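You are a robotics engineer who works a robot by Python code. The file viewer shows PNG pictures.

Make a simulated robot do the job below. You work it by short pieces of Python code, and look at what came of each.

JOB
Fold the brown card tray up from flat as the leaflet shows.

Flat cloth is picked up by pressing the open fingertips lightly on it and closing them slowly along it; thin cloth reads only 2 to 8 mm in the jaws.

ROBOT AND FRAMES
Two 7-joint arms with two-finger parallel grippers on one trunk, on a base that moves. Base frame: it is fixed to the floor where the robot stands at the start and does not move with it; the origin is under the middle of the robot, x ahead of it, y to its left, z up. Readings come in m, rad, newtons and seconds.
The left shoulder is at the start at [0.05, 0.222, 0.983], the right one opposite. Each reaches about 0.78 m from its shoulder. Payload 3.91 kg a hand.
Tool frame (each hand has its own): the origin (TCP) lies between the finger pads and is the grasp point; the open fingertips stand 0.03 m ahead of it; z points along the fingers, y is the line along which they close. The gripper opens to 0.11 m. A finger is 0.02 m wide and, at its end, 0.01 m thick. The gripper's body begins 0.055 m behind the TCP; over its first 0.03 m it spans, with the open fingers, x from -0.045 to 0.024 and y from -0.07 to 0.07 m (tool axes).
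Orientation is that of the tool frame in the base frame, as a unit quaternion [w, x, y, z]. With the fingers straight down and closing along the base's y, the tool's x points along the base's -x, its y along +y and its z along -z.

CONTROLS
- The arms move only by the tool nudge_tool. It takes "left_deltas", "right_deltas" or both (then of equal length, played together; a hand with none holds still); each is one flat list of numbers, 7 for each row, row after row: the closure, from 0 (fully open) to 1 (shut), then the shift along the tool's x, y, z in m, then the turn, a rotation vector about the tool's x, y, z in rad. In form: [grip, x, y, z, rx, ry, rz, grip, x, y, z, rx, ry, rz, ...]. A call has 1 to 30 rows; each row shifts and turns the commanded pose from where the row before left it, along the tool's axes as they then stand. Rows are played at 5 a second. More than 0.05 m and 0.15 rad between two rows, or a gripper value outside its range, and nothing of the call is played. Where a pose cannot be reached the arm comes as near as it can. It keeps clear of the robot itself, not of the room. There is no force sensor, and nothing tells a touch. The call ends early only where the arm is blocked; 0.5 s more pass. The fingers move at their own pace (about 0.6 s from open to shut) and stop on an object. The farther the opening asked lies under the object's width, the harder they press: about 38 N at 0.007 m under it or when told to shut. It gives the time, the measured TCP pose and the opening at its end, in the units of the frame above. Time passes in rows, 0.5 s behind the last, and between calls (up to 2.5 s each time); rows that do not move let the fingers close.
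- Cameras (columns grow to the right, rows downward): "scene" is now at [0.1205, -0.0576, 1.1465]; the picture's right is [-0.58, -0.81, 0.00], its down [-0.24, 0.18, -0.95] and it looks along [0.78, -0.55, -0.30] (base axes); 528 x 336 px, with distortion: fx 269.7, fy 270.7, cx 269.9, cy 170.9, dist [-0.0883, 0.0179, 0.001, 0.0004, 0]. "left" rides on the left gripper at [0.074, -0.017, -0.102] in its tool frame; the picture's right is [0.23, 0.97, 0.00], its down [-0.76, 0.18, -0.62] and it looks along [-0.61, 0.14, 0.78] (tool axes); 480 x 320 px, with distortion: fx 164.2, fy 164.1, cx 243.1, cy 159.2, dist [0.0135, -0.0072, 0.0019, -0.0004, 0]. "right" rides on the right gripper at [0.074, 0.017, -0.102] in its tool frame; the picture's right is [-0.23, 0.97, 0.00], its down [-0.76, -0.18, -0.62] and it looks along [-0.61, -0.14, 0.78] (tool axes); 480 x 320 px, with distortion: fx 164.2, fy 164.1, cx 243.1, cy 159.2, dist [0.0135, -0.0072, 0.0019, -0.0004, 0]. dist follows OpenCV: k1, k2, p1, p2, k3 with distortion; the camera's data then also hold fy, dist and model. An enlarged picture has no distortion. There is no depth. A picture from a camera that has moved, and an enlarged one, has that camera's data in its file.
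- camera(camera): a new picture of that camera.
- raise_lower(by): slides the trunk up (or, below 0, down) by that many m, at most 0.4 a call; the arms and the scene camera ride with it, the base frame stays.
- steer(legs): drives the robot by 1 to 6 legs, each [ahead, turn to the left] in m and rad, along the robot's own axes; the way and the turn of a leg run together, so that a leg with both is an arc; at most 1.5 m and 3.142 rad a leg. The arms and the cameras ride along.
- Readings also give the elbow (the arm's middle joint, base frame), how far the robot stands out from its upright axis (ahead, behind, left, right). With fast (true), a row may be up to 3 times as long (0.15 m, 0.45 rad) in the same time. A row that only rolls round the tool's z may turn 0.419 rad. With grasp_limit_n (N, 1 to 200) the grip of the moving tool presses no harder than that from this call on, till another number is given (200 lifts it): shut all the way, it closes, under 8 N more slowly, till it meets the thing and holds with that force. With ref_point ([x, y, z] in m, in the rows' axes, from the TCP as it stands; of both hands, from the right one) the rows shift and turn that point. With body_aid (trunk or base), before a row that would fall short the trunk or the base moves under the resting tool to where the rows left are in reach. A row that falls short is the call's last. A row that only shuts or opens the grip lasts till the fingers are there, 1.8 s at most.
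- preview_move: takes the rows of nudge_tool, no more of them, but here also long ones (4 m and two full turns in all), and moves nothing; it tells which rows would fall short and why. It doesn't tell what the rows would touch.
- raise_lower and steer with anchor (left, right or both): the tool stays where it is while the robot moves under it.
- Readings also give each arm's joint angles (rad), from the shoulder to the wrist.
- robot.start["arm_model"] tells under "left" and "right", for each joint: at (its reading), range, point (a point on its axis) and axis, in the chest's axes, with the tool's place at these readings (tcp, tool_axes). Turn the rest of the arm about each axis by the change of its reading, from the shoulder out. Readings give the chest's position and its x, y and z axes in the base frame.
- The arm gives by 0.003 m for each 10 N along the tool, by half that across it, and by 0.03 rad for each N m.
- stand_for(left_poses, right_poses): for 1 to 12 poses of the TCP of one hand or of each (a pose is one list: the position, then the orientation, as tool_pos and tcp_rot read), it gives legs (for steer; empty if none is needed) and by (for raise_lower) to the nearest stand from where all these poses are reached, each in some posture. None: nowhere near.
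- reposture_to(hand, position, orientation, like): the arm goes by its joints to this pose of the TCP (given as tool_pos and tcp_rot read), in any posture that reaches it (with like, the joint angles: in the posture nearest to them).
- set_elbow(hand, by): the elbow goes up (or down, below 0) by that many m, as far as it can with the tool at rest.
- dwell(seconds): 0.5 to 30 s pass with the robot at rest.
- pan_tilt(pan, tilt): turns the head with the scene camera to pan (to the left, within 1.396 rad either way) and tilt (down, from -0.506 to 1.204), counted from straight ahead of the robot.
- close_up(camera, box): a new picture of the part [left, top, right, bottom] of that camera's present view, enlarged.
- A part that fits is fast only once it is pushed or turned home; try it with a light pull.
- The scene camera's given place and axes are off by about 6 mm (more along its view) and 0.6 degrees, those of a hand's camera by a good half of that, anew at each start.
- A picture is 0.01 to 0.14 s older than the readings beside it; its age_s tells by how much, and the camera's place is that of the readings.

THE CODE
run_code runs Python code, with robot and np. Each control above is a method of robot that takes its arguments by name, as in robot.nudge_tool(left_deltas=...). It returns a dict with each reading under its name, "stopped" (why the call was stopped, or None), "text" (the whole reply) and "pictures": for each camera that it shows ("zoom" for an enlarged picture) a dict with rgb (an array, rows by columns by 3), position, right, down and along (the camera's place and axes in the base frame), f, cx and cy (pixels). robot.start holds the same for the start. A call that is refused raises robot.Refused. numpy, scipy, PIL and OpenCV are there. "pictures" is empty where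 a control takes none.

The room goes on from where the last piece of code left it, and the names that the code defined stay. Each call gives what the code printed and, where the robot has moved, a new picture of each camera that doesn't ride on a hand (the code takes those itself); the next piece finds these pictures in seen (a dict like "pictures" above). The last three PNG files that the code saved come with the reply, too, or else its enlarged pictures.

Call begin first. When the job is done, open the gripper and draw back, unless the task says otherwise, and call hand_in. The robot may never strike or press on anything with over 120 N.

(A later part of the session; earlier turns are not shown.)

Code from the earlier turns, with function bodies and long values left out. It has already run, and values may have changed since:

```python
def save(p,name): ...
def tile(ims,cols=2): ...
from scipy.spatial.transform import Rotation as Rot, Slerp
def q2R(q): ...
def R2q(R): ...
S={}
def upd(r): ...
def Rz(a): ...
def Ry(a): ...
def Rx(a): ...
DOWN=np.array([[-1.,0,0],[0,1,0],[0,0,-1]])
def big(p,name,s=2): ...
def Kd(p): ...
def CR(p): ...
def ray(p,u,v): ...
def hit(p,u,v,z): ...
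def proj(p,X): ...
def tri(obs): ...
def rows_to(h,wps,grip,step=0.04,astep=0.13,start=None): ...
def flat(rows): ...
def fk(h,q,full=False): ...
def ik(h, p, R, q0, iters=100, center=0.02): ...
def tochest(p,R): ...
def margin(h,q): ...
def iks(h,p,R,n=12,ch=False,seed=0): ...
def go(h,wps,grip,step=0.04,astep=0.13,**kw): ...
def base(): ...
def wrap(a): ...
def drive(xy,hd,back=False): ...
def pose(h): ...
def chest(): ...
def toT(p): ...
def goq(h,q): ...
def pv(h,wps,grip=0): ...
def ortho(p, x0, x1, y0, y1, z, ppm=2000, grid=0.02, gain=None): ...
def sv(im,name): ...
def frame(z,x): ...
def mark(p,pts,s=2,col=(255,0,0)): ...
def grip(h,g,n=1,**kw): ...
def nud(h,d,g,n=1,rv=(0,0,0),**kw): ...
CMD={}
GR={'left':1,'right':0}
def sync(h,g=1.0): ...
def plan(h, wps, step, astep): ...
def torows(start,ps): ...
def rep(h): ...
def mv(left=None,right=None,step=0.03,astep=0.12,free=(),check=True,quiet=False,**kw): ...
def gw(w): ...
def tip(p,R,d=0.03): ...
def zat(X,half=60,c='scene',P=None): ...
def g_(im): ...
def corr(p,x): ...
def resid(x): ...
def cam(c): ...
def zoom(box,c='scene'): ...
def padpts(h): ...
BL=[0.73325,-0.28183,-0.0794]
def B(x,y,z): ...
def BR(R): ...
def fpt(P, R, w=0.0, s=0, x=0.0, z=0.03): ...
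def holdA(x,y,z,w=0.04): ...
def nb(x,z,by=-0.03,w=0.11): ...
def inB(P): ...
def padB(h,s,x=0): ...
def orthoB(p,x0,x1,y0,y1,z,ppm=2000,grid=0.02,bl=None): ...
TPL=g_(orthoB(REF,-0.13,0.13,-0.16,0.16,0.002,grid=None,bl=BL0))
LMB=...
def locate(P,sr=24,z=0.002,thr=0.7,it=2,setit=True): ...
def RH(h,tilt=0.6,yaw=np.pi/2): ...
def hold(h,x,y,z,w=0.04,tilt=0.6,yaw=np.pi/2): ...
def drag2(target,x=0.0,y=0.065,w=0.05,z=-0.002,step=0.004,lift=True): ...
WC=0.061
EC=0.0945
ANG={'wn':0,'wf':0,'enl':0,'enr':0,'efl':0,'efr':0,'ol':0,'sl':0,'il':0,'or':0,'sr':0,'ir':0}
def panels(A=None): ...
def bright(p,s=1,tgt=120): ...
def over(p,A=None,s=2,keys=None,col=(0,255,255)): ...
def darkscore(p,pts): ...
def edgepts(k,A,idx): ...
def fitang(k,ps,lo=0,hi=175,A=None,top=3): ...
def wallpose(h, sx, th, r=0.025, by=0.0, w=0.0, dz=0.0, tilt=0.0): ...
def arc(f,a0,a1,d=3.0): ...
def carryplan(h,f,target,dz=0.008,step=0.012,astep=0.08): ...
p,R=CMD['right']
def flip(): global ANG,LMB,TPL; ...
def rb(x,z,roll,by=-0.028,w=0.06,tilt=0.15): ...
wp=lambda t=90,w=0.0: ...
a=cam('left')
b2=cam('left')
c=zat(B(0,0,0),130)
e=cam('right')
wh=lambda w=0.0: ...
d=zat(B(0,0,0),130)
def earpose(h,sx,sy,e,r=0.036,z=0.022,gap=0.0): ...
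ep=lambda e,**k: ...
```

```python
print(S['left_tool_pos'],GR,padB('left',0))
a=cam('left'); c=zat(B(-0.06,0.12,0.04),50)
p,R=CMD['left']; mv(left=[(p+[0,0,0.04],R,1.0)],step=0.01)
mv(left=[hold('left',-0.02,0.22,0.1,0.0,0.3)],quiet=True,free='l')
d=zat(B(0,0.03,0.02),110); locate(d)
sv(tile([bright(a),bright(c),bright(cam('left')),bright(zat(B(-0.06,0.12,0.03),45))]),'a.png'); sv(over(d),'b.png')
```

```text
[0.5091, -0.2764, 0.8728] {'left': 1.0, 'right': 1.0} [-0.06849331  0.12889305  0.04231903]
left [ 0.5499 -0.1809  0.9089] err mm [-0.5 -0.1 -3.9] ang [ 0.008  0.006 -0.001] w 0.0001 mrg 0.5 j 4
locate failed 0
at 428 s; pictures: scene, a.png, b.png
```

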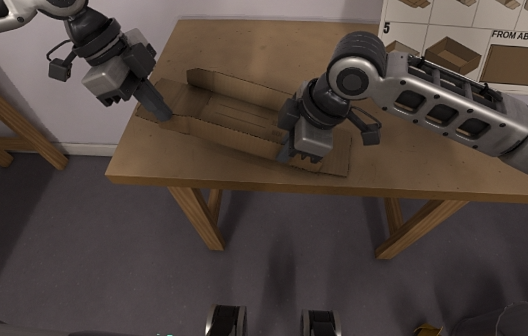

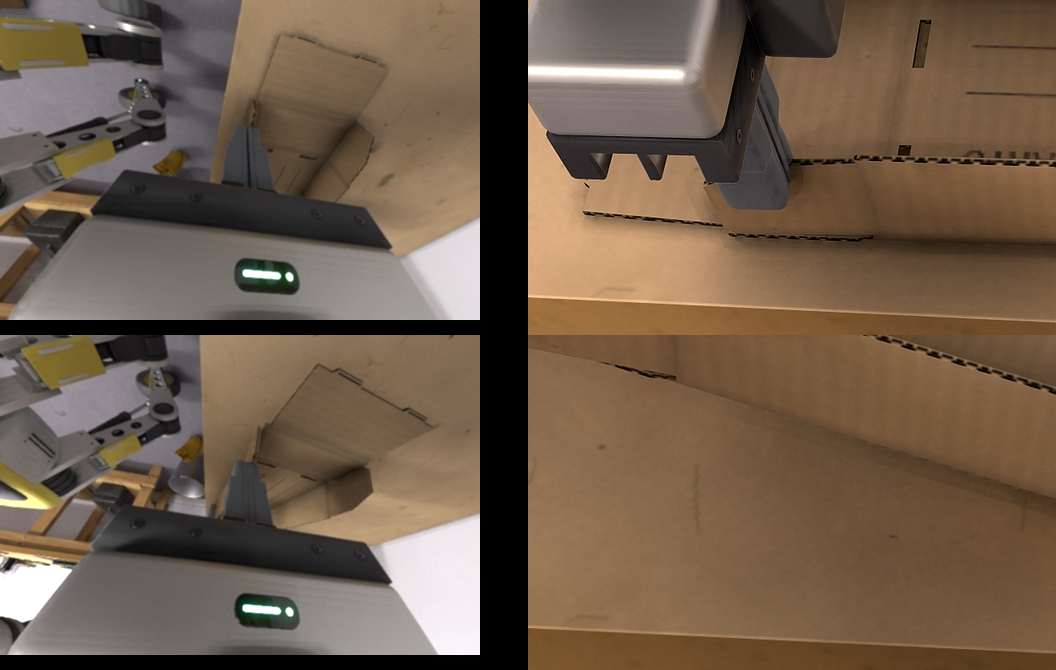

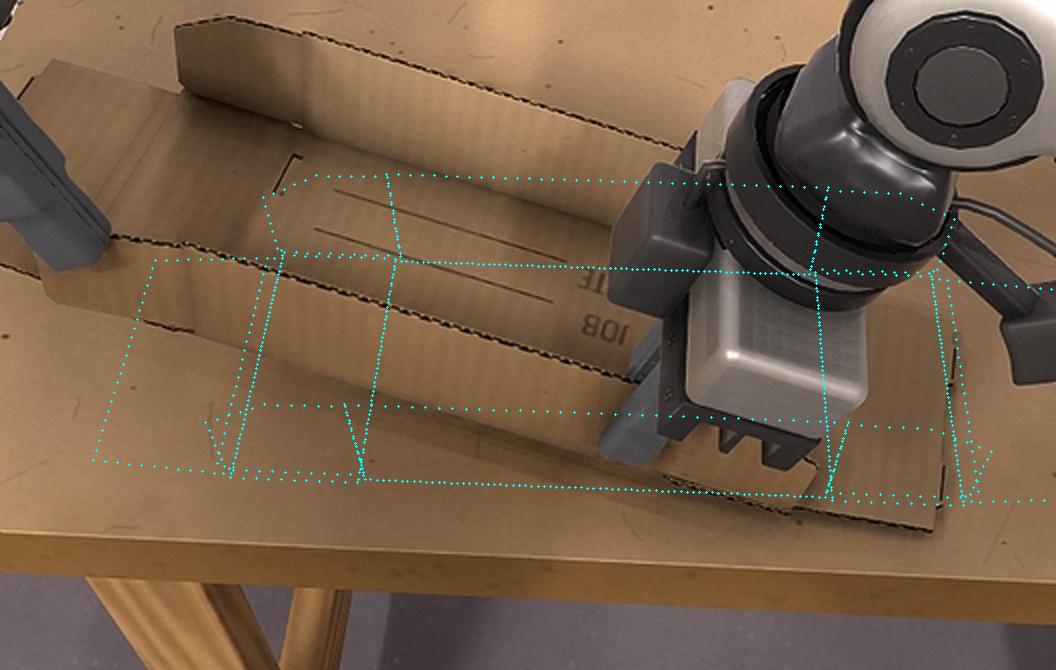

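```python
print(S['right_gripper_width'],S['left_gripper_width'])
p,R=CMD['right']; mv(right=[(p,R,gw(0.024))]*2)
a=zat(B(0,0.03,0.02),130)
mv(left=[fpt(B(-0.022,0.21,0.046),Rz(-0.25)@RH('left',0.0),0)],step=0.005,astep=0.03)
b2=zat(B(0,0.03,0.02),130)
sv(tile([bright(a),bright(b2),bright(cam('left')),bright(cam('right'))]),'a.png')
```

```text
0.0053 0.0
right [ 0.5577 -0.3506  0.8549] err mm [-0.4 -0.3 -0.8] ang [-0.021 -0.027 -0.   ] w 0.0245 mrg 0.62 j 4
left [ 0.5989 -0.0879  0.8789] err mm [ 1.9 11.3  2.4] ang [-0.004 -0.004  0.02 ] w 0.0 mrg 0.7 j 6
at 432 s; pictures: scene, a.png
```

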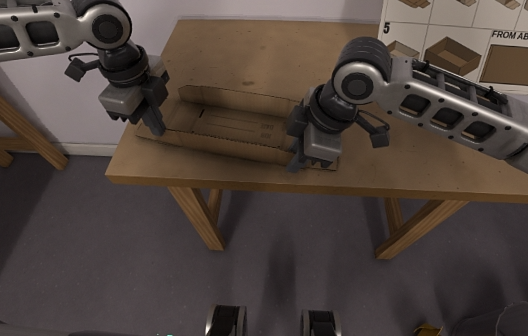

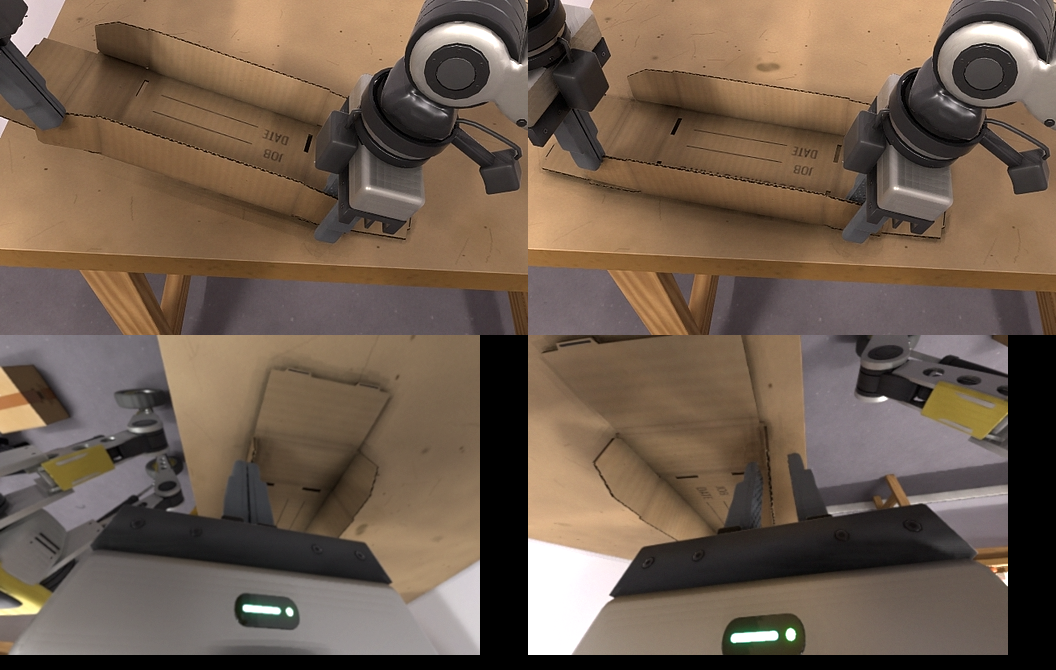

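```python
p,R=pose('left'); mv(left=[(p+[0,0.0,0.002],R)],step=0.003)
p,R=pose('left'); t=p+0.03*R[:,2]
a=zat(t,44); b2=zat(t,40,'left')
sv(tile([bright(a,2),bright(b2,2)],1),'a.png')
```

```text
left [ 0.5996 -0.0759  0.8819] err mm [ 0.7 12.   1. ] ang [ 0.01  -0.004  0.016] w 0.0 mrg 0.68 j 6
at 435 s; pictures: scene, a.png
```

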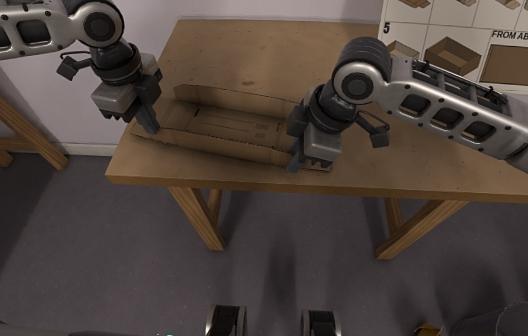

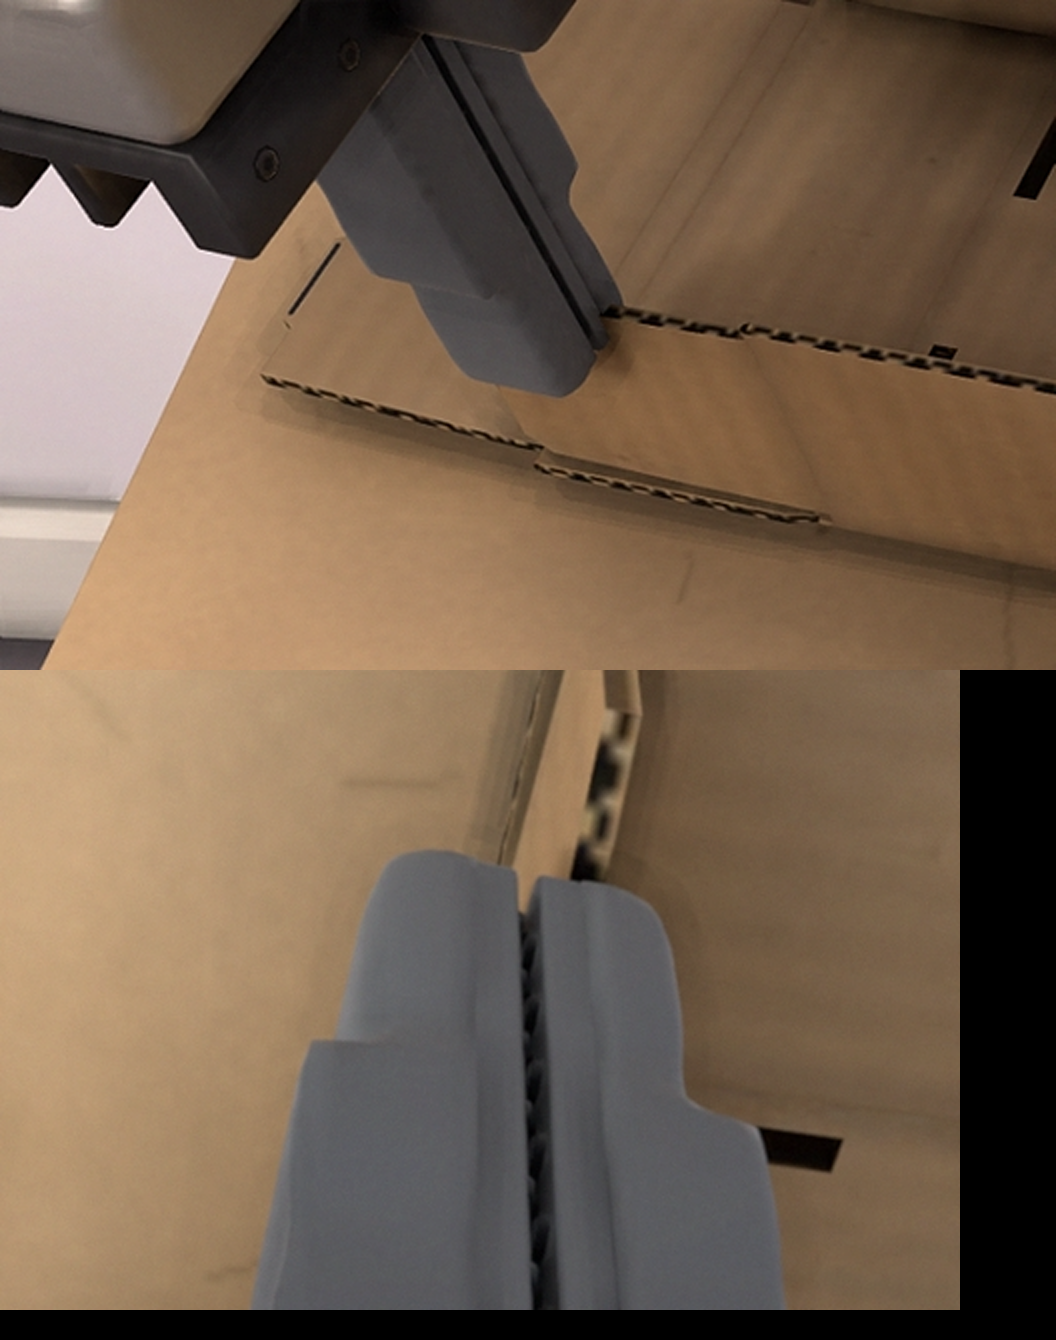

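```python
sync('left')
p,R=CMD['left']; mv(left=[(p,R,gw(0.012))]*2)
p,R=pose('left'); t=p+0.03*R[:,2]
a=zat(t,44); b2=zat(t,40,'left')
sv(tile([bright(a,2),bright(b2,2)],1),'a.png')
```

```text
left [ 0.5994 -0.0757  0.8818] err mm [-0.1  0.2 -0.1] ang [-0.003  0.    -0.002] w 0.012 mrg 0.68 j 6
at 435 s; pictures: scene, a.png
```

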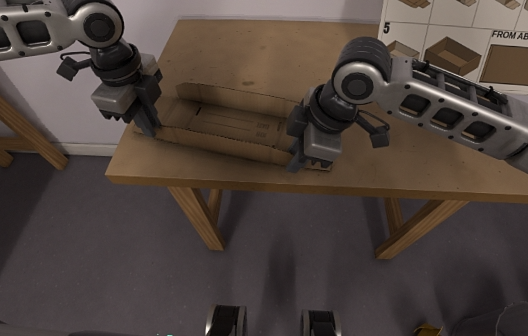

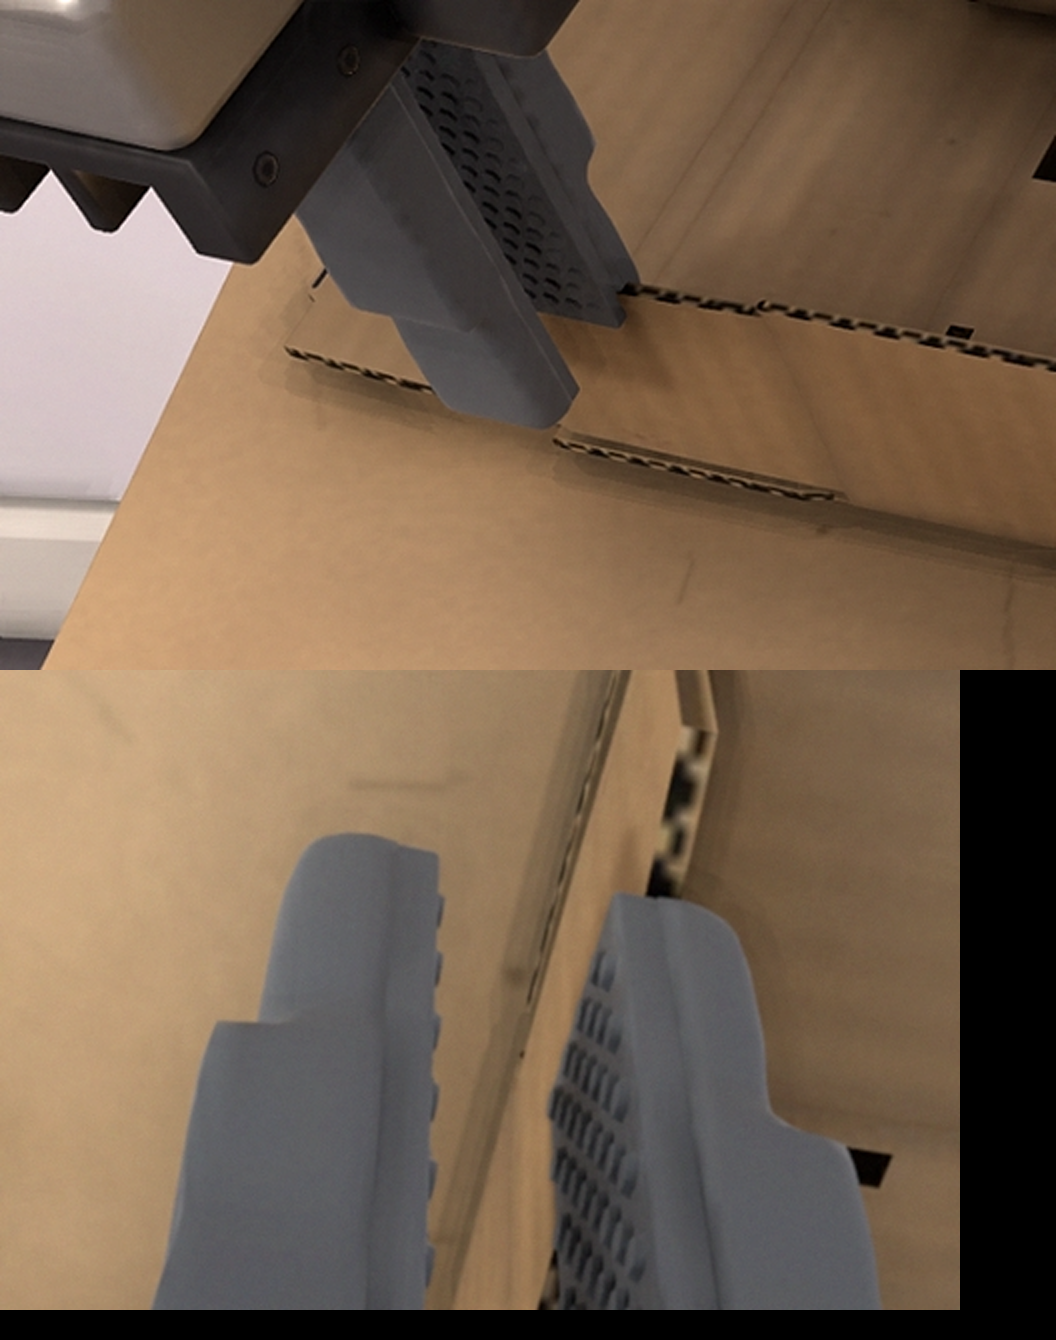

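```python
sync('right')
p,R=CMD['right']; mv(right=[(p-0.07*R[:,2],R),(p+[0.02,-0.08,0.1],R)],free='r')
BL[:]=[0.645,-0.215,-0.2]
d=zat(B(0,0.0,0.0),130)
sv(ortho(d,0.5,0.8,-0.46,0.04,0.803),'a.png'); locate(d,sr=50,thr=0.6); sv(over(d,{'enl':0}),'b.png'); print(padB('left',0))
```

```text
right [ 0.5778 -0.431   0.954 ] err mm [ 0.  -0.4 -0.9] ang [ 0.003  0.    -0.001] w 0.0244 mrg 0.45 j 6
blank [ 0.6505 -0.2169 -0.1944] n 8 scale 1.018
[-0.07693531  0.12879689  0.05130204]
at 437 s; pictures: scene, a.png, b.png
```

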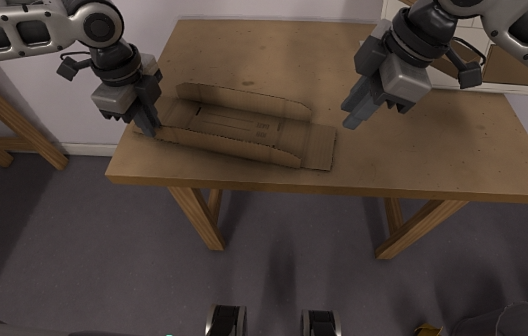

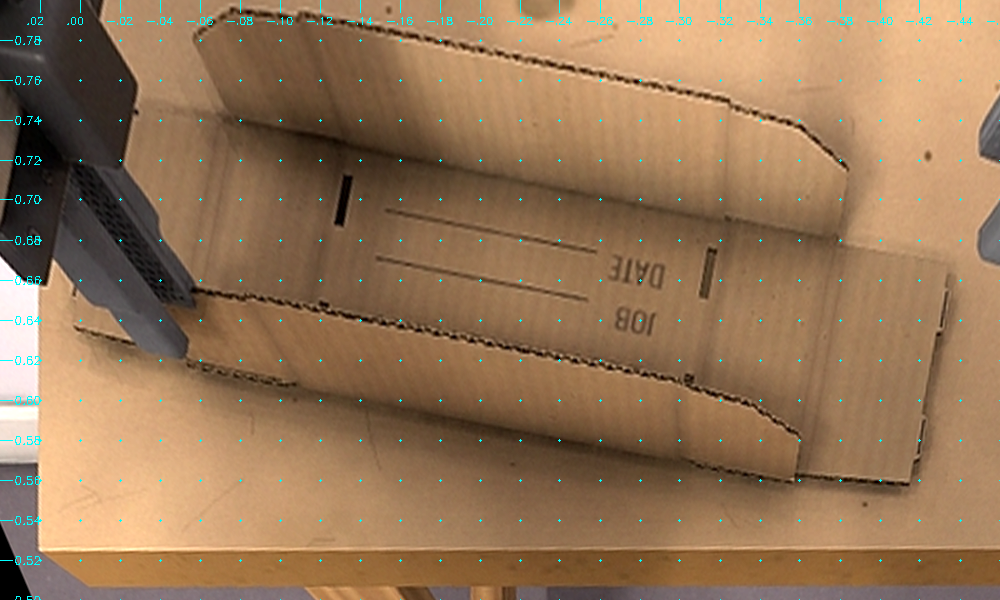

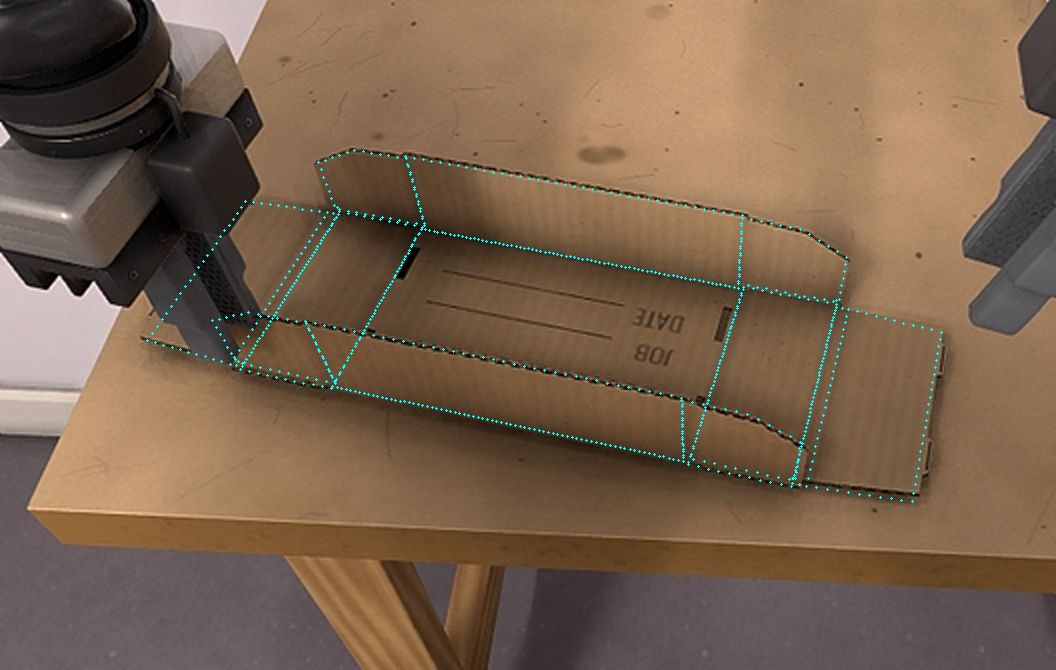

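```python
def setg(h,w,n=2,**kw):
    p,R=CMD[h]; GR[h]=gw(w); mv(**{h:[(p,R,gw(w))]*n},quiet=True,check=False,**kw); return S[h+'_gripper_width']
p,R=CMD['left']; mv(left=[(p+[-0.02,-0.10,0],R),(p+[-0.02,-0.10,-0.0065],R)],step=0.008)
BL[0]-=0.02+0.005; BL[1]-=0.10
d=zat(B(0,0.0,0.0),130); locate(d,sr=40,thr=0.6); print(padB('left',0))
setg('right',0.02)
mv(right=[hold('right',-0.022,0.04,0.08,0.02,0.45)],free='r')
mv(right=[hold('right',-0.022,0.055,0.012,0.02,0.45)],step=0.01,free='r')
sv(tile([over(d,s=1),bright(zat(B(0,0.05,0.05),130)),bright(cam('left')),bright(cam('right'))]),'a.png')
```

```text
left [ 0.5793 -0.1762  0.8771] err mm [-0.3 -0.3  1.7] ang [-0.008  0.    -0.002] w 0.012 mrg 0.66 j 4
blank [ 0.6339 -0.3166 -0.1412] n 8 scale 1.008
[-0.07356316  0.13119884  0.0466012 ]
right [ 0.6169 -0.2752  0.9126] err mm [-0.3  2.7  0.7] ang [ 0.004 -0.004 -0.005] w 0.0204 mrg 0.62 j 6
right [ 0.6166 -0.2647  0.8436] err mm [-2.7 -1.7 -0.3] ang [ 0.006 -0.005 -0.005] w 0.0204 mrg 0.66 j 2
at 444 s; pictures: scene, a.png
```

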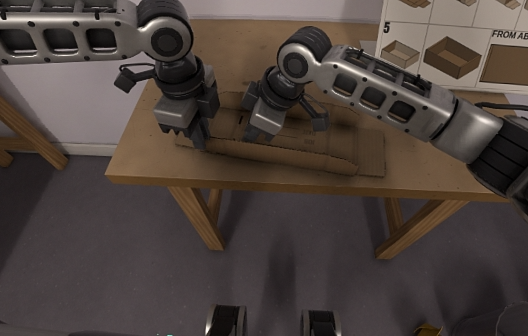

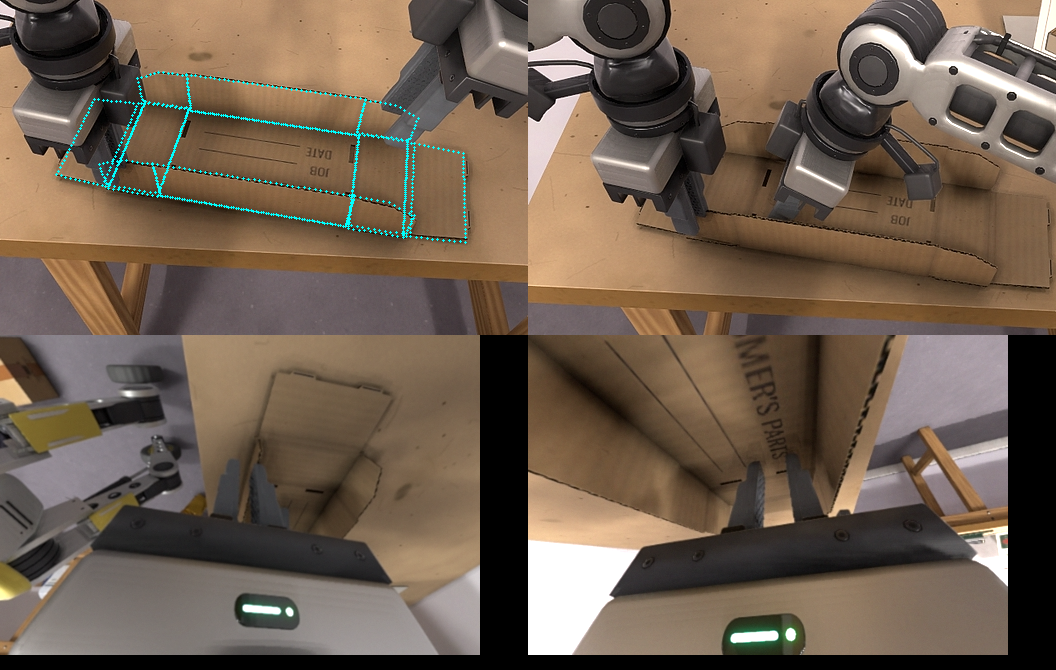

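```python
mv(right=[hold('right',-0.026,0.068,0.012,0.02,0.45),hold('right',-0.026,0.068,-0.003,0.02,0.45)],step=0.004)
p0,R0=CMD['left']; t0=p0+0.03*R0[:,2]
def wig(dz,amp=0.06,n=2):
    L=[]
    for k in range(n):
        for a in(amp,-amp): L.append(tip(t0+[0,0,dz],R0@Ry(a)))
    L.append(tip(t0+[0,0,dz],R0)); return L
ims=[]
for dz in(0.003,0.006):
    mv(left=[tip(t0+[0,0,dz],R0)],step=0.002); rep('right')
    mv(left=wig(dz),astep=0.03); rep('right')
    ims+=[bright(zat(t0,44)),bright(zat(t0,60,'left'))]
sv(tile(ims),'a.png')
```

```text
right [ 0.6181 -0.2516  0.8327] err mm [ 0.9 -2.   3.8] ang [ 0.002 -0.001  0.002] w 0.0204 mrg 0.62 j 2
left [ 0.5793 -0.176   0.8753] err mm [-0.3 -0.2 -3.1] ang [-0.001  0.004  0.006] w 0.0121 mrg 0.65 j 4
right [ 0.6177 -0.251   0.8343] err mm [ 0.5 -1.4  5.4] ang [ 0.002 -0.001  0.002] w 0.0204 mrg 0.62 j 2
left [ 0.5812 -0.1756  0.8768] err mm [ 1.7  0.3 -1.6] ang [-0.004  0.004 -0.   ] w 0.012 mrg 0.66 j 4
right [ 0.6167 -0.2505  0.8351] err mm [-0.5 -0.9  6.2] ang [ 0.007 -0.003  0.003] w 0.0203 mrg 0.62 j 2
left [ 0.5792 -0.176   0.8787] err mm [-0.4 -0.1 -2.7] ang [0.003 0.006 0.   ] w 0.0123 mrg 0.65 j 6
right [ 0.6185 -0.2499  0.837 ] err mm [ 1.3 -0.3  8.1] ang [ 0.008 -0.004  0.003] w 0.0203 mrg 0.62 j 2
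left [ 0.579  -0.1762  0.8802] err mm [-0.6 -0.3 -1.2] ang [0.003 0.003 0.003] w 0.0122 mrg 0.65 j 6
right [ 0.6184 -0.2496  0.8373] err mm [ 1.2 -0.   8.4] ang [ 0.009 -0.003  0.003] w 0.0203 mrg 0.62 j 2
at 455 s; pictures: scene, a.png
```

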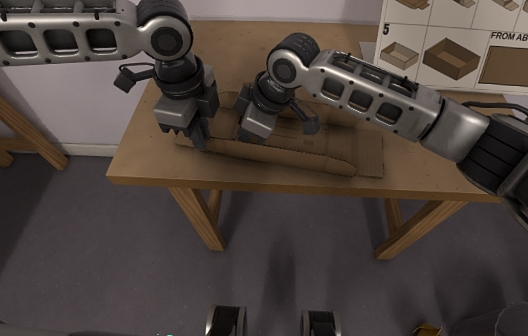

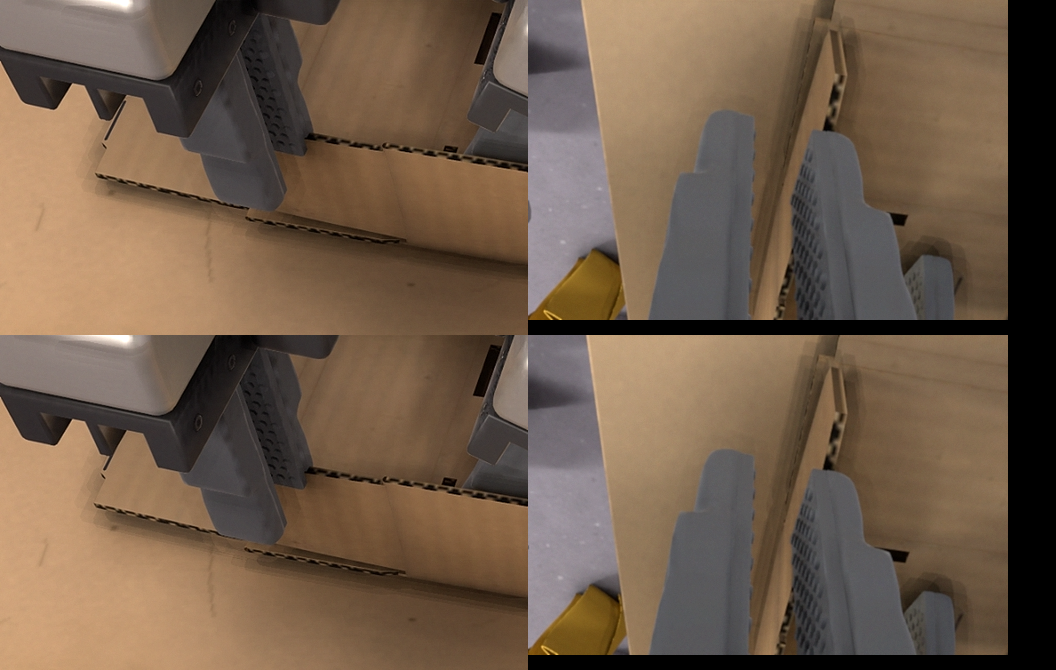

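```python
ims=[]
def lk():
    p,R=pose('left'); t=p+0.03*R[:,2]
    return [bright(zat(t,44)),bright(zoom([195,90,285,150],'left'))]
ims+=lk()
mv(right=[hold('right',-0.026,0.068,-0.007,0.02,0.45)],step=0.002); rep('left')
upd(robot.dwell(seconds=30)); rep('left'); rep('right')
ims+=lk()
sv(tile(ims),'a.png')
```

```text
right [ 0.6172 -0.25    0.8369] err mm [ 0.  -0.4 12. ] ang [ 0.011 -0.004  0.004] w 0.0203 mrg 0.62 j 2
left [ 0.579  -0.1751  0.8772] err mm [-0.6  0.8 -4.2] ang [0.    0.006 0.007] w 0.0123 mrg 0.66 j 4
left [ 0.5792 -0.175   0.8769] err mm [-0.4  0.8 -4.5] ang [0.009 0.006 0.007] w 0.0123 mrg 0.65 j 6
right [ 0.6175 -0.2498  0.8365] err mm [ 0.3 -0.2 11.6] ang [ 0.011 -0.005  0.005] w 0.0203 mrg 0.62 j 2
at 486 s; pictures: scene, a.png
```

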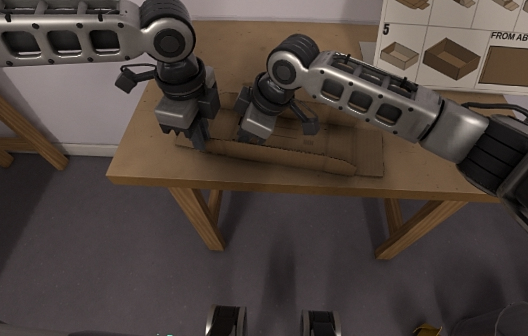

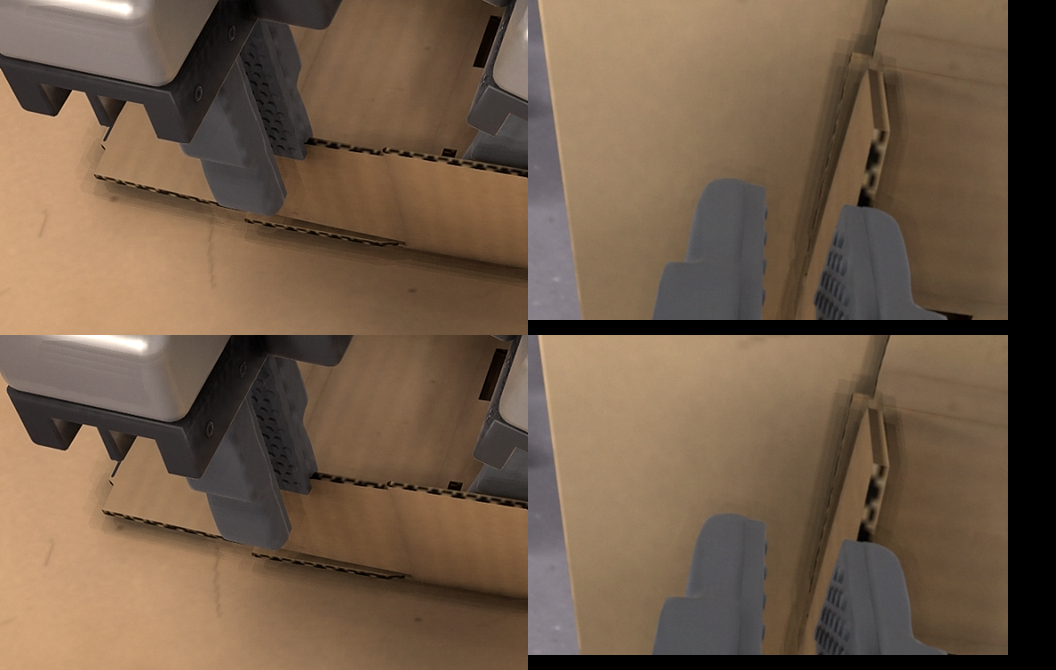

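```python
def errs():
    return {h:((pose(h)[0]-CMD[h][0])*1000).round(1) for h in('left','right')}
pv0=np.array([-0.003,0,0.027])
piv=CMD['left'][0]+CMD['left'][1]@pv0; R0=CMD['left'][1]
def lean(a,dz=0.0):
    R=R0@Ry(a); return (piv+[0,0,dz]-R@pv0,R)
print('lean +0.1 moves tool axis to',(R0@Ry(0.1))[:,2])
ims=[]
for a in(-0.1,-0.2,-0.3,-0.4,-0.5):
    mv(left=[lean(a)],astep=0.03,quiet=True); e=errs(); print(a,e,Rot.from_matrix(CMD['left'][1].T@pose('left')[1]).as_rotvec().round(3))
    if a in(-0.3,-0.5): ims+=lk()
    if max(np.linalg.norm(v) for v in e.values())>18: ims+=lk(); break
sv(tile(ims),'a.png')
```

```text
lean +0.1 moves tool axis to [ 0.02858654  0.10332005 -0.99423728]
-0.1 {'left': array([-0.4,  1.5, -3.7]), 'right': array([ 0. , -0.3, 11.2])} [ 0.001  0.026 -0.004]
-0.2 {'left': array([-0.5,  0.9, -4.1]), 'right': array([-0.1, -0.5, 11.3])} [-0.001  0.026 -0.005]
-0.3 {'left': array([-0.2, -0. , -2.5]), 'right': array([ 0.1, -0.3, 11.6])} [-0.001  0.027 -0.009]
-0.4 {'left': array([ 0.6,  1. , -3.7]), 'right': array([ 0. , -0.3, 11. ])} [ 0.004  0.032 -0.006]
-0.5 {'left': array([ 0.8,  0.7, -3.3]), 'right': array([ 0. , -0.4, 10.7])} [ 0.003  0.036 -0.007]
at 491 s; pictures: scene, a.png
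```

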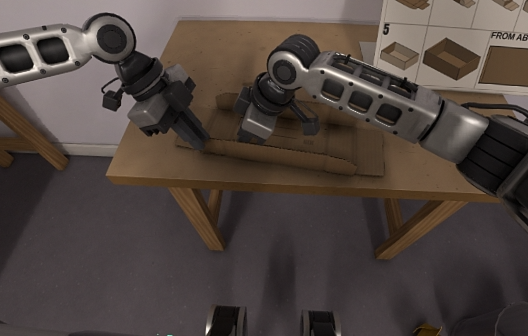

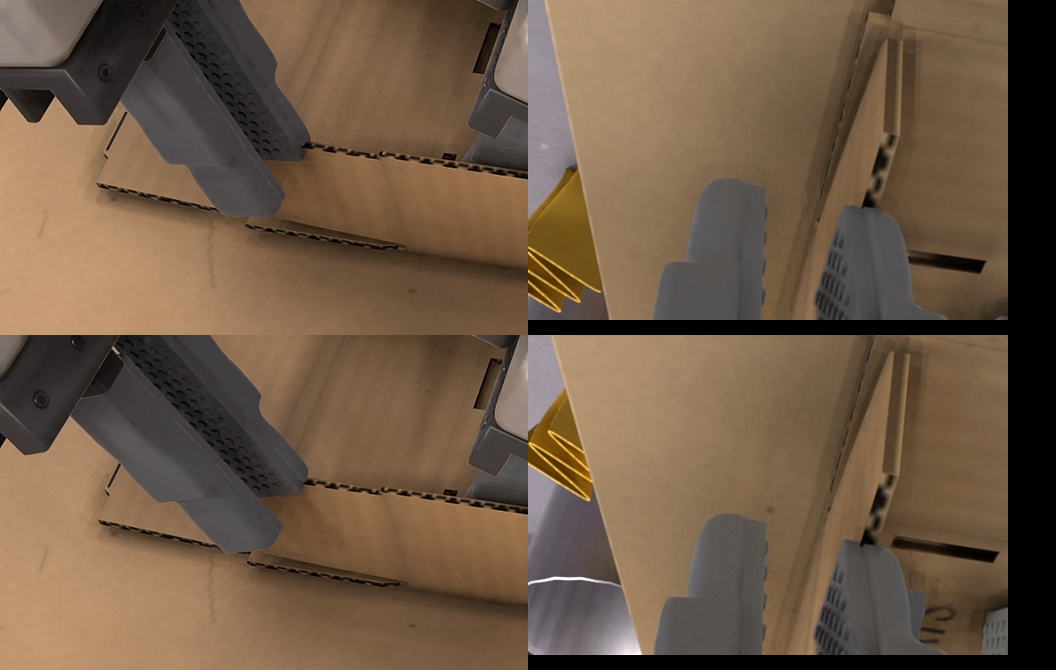

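```python
dz=0.0; ims=[]
for k in range(8):
    a=0.05 if k%2==0 else -0.65
    e=errs()
    dz+=float(np.clip((13-e['right'][2])*0.001,-0.001,0.0025))
    mv(left=[lean(a,dz)],astep=0.06,quiet=True); e=errs(); ea=Rot.from_matrix(CMD['left'][1].T@pose('left')[1]).as_rotvec().round(3)
    print(a,round(dz*1000,1),e,ea)
    if max(np.linalg.norm(v) for v in e.values())>18 or abs(ea[1])<0.006: break
sv(tile(lk()),'a.png')
```

```text
STOPPED stopped in row 9 (right hand): the arm was blocked; the commanded pose is now the measured one
['stopped in row 9 (right hand): the arm was blocked; the commanded pose is now the measured one']
left [ 0.5802 -0.1746  0.8803] err mm [ 0.9  2.6 -3.5] ang [-0.182  0.034 -0.002] w 0.0122 mrg 0.65 j 4
Traceback (most recent call last):
  File "code71", line 6, in <module>
    mv(left=[lean(a,dz)],astep=0.06,quiet=True); e=errs(); ea=Rot.from_matrix(CMD['left'][1].T@pose('left')[1]).as_rotvec().round(3)
    ~~^^^^^^^^^^^^^^^^^^^^^^^^^^^^^^^^^^^^^^^^^
  File "code30", line 40, in mv
    print(odd); [rep(h) for h in P]; [sync(h) for h in P]; raise RuntimeError('stopped')
                                                           ^^^^^^^^^^^^^^^^^^^^^^^^^^^^^
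RuntimeError: stopped
at 493 s; pictures: scene
```

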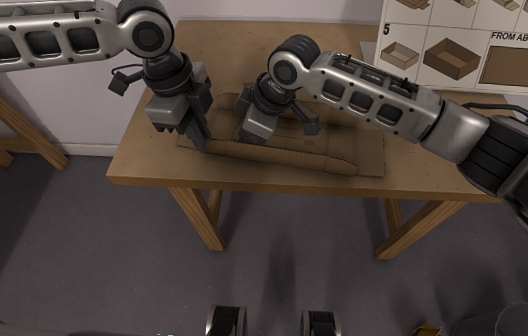

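```python
upd(robot.dwell(seconds=0.5)); sync('left'); sync('right'); print(padB('left',0),padB('right',0,0.01))
a_now=Rot.from_matrix(R0.T@CMD['left'][1]).as_rotvec(); print(a_now)
piv=CMD['left'][0]+CMD['left'][1]@pv0
p,R=CMD['right']; mv(right=[(p+[0,0,-0.008],R)],step=0.002); rep('left')
dz=0.0
for k in range(8):
    a=-0.65 if k%2==0 else 0.0
    e=errs()
    dz+=float(np.clip((8.5-e['right'][2])*0.001,-0.001,0.002))
    mv(left=[lean(a,dz)],astep=0.05,quiet=True); e=errs(); ea=Rot.from_matrix(CMD['left'][1].T@pose('left')[1]).as_rotvec().round(3)
    print(a,round(dz*1000,1),e,ea,padB('left',0).round(4),padB('right',0,0.01).round(4))
    if max(np.linalg.norm(v) for v in e.values())>12 or abs(ea[1])<0.006: break
sv(tile(lk()),'a.png')
```

```text
[-0.07323234  0.12936546  0.04963538] [-0.02412608  0.06723174  0.00197296]
[-0.00255707 -0.13214318  0.00336741]
right [ 0.6187 -0.251   0.8334] err mm [-0.1 -0.1  7.6] ang [ 0.006 -0.003 -0.   ] w 0.0203 mrg 0.62 j 2
left [ 0.5798 -0.1748  0.8804] err mm [-0.3 -0.4  0.5] ang [0. 0. 0.] w 0.0122 mrg 0.66 j 4
-0.65 0.9 {'left': array([2.3, 0.2, 0.9]), 'right': array([ 0. , -0.1,  7.6])} [-0.007  0.002  0.003] [-0.0709  0.1279  0.0506] [-0.0241  0.0674  0.0016]
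at 498 s; pictures: scene, a.png
```

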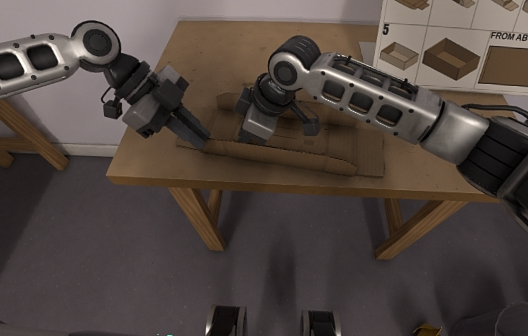

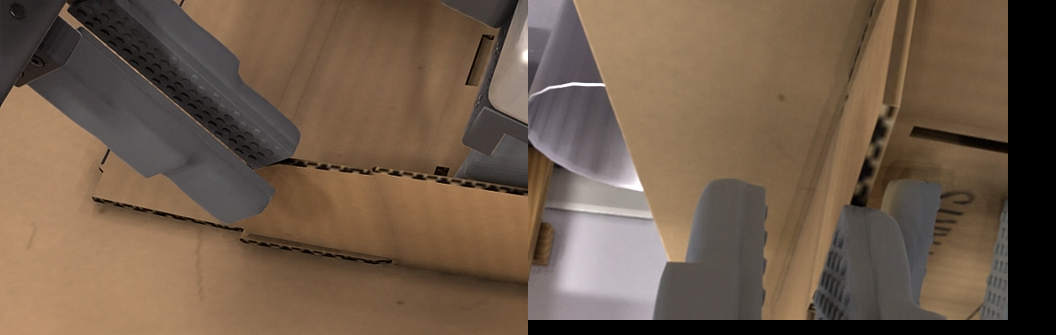

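```python
for k in range(4):
    dz+=0.003; mv(left=[lean(-0.65,dz)],step=0.002,quiet=True); e=errs(); print(e)
    if e['left'][2]<-3.5: break
sv(tile(lk()),'a.png')
```

```text
{'left': array([-0.1, -0.2,  1.2]), 'right': array([ 0. , -0.1,  7.6])}
{'left': array([ 0.8, -0.1,  0.6]), 'right': array([0. , 0. , 7.6])}
{'left': array([-0.5,  1.1,  1.6]), 'right': array([0. , 0. , 7.6])}
{'left': array([0.5, 0.2, 1.1]), 'right': array([0. , 0. , 7.6])}
at 501 s; pictures: scene, a.png
```

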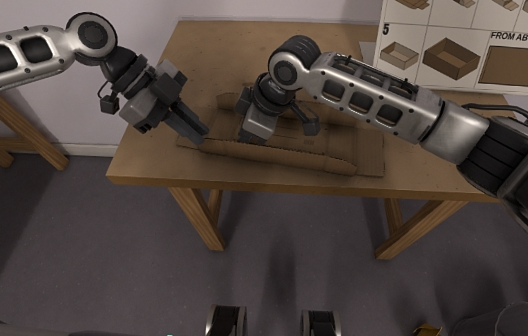

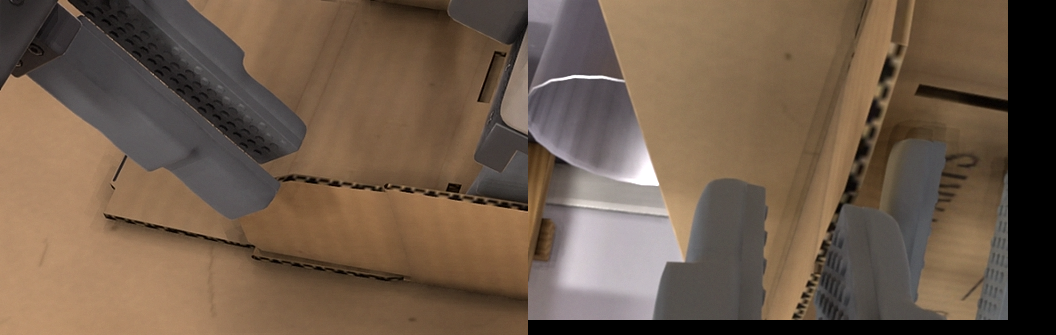

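```python
_mv=mv
def mv(left=None,right=None,free=(),tol=0.0065,**kw):
    _mv(left=left,right=right,**kw)
    for h,w in(('left',left),('right',right)):
        if not w: continue
        e=np.linalg.norm(pose(h)[0]-CMD[h][0])
        if e>tol: rep(h); raise RuntimeError('unexpected give '+h)
        if h[0] in free or h in free: sync(h,0.4)
p,R=CMD['left']; pr,Rr=CMD['right']
mv(left=[(p+[0,0.0,0.04],R)],right=[(pr+[0,0,0.02],Rr)],step=0.008,free='lr')
mv(left=[hold('left',0,0.22,0.13,0.012,0.5)],right=[(pr+[0,0,0.09],Rr),hold('right',0,-0.2,0.13,0.02,0.5)],free='lr')
d=zat(B(0,0.0,0.0),130); locate(d,sr=30)
for k,lo,hi in(('wn',60,120),('wf',60,120),('enl',-30,30),('enr',-30,30),('efl',-30,30),('efr',-30,30)): ANG[k]=fitang(k,[d],lo,hi)
sv(over(d),'a.png'); sv(bright(d,2),'b.png')
```

```text
left [ 0.5838 -0.1622  0.9282] err mm [1.1 0.3 2. ] ang [ 0.001 -0.004  0.001] w 0.0122 mrg 0.74 j 4
right [ 0.618  -0.2512  0.8465] err mm [-0.8 -0.4  0.7] ang [-0.     0.001 -0.003] w 0.0203 mrg 0.62 j 2
left [ 0.6659 -0.0918  0.9607] err mm [ 0.2  1.4 -0.9] ang [-0.005 -0.002 -0.001] w 0.0122 mrg 0.61 j 6
right [ 0.6045 -0.523   0.9588] err mm [-0.5 -2.9 -2.8] ang [-0.001  0.004  0.001] w 0.0203 mrg 0.55 j 6
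blank [ 0.6335 -0.3171 -0.1319] n 8 scale 1.004
wn [(87, 0.24), (112, -0.004), (74, -0.007)]
wf [(88, 0.28), (107, -0.001), (60, -0.014)]
enl [(-2, 0.18), (28, 0.008), (20, -0.004)]
enr [(-4, 0.154), (8, 0.008), (20, 0.008)]
efl [(3, 0.161), (-29, -0.009), (29, -0.013)]
efr [(2, 0.173), (29, 0.0), (-24, -0.008)]
at 506 s; pictures: scene, a.png, b.png
```

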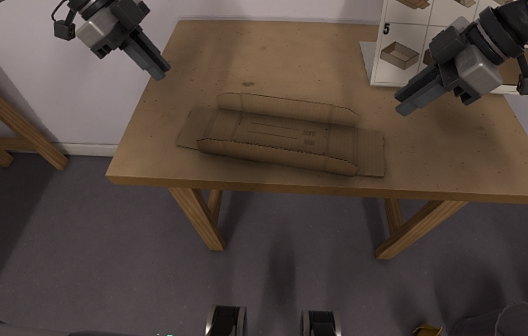

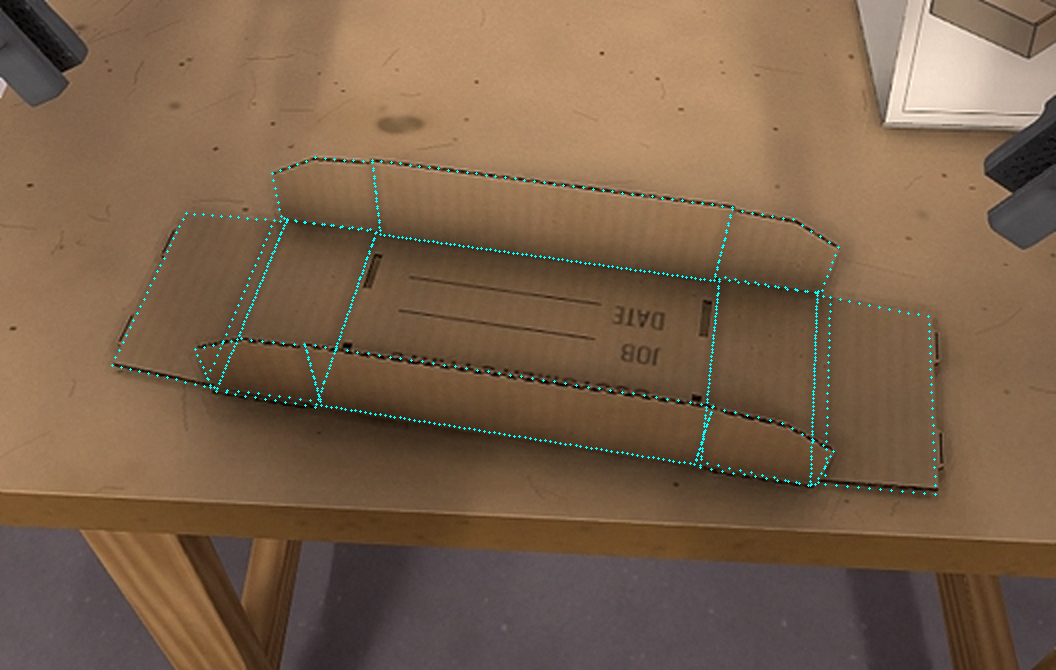

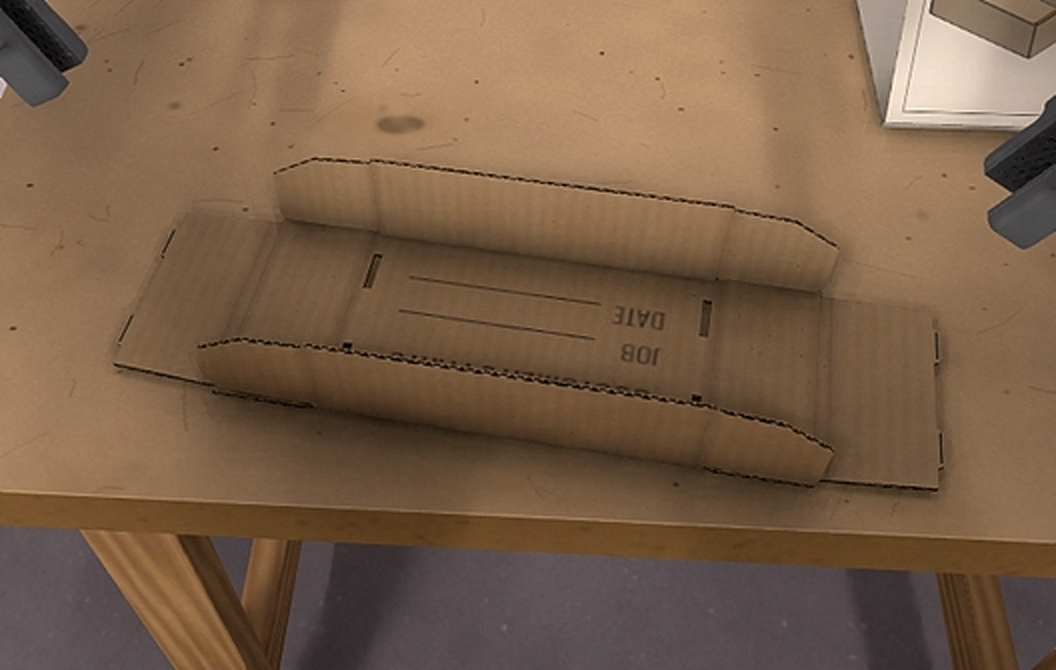

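```python
for k in('enl','enr','efl','efr'): ANG[k]=0
def grabwall(h,sx,by,tilt=0.35,r=0.026,th=None):
    th=th or ANG['wn' if sx<0 else 'wf']
    f=lambda w=0.0,r=r:wallpose(h,sx,th,r,by=by,w=w,tilt=tilt)
    setg(h,0.03)
    mv(**{h:[f(0.03,0.085)]},free='lr',quiet=True)
    mv(**{h:[f(0.03)]},step=0.01,quiet=True)
    print('wall grip',setg(h,0.0,3)); return f
def letgo(h,f):
    setg(h,0.03); mv(**{h:[f(0.03,0.085)]},step=0.015,free='lr',quiet=True)
setg('left',0.0,3)
wh=grabwall('right',-1,-0.03)
mv(right=carryplan('right',wh,[0.63,-0.31,0.0],dz=0.002)+[wh()])
d=zat(B(0,0,0),130); locate(d)
ep=lambda e,**k:earpose('left',-1,1,e,**k)
mv(left=[ep(0,z=0.09,gap=0.012),ep(0,z=0.065,gap=0.012)],free='l')
a=cam('left')
mv(left=[ep(0,gap=0.012)],step=0.008)
sv(tile([over(d,s=1),over(a,s=1),bright(zat(B(0,0.08,0.02),80)),bright(cam('left'))]),'a.png')
```

```text
wall grip 0.002
right [ 0.5659 -0.3491  0.8566] err mm [-0.2  1.2  1. ] ang [ 0.    -0.003  0.002] w 0.002 mrg 0.63 j 6
blank [ 0.6305 -0.3085  0.    ] n 3 scale 1.0
left [ 0.5486 -0.1787  0.894 ] err mm [ 2.3 -0.7 -1.5] ang [-0.004 -0.002  0.006] w 0.0001 mrg 0.51 j 4
left [ 0.5452 -0.1768  0.8531] err mm [-1.1  1.2  0.6] ang [0.006 0.001 0.006] w 0.0001 mrg 0.54 j 4
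at 517 s; pictures: scene, a.png
```

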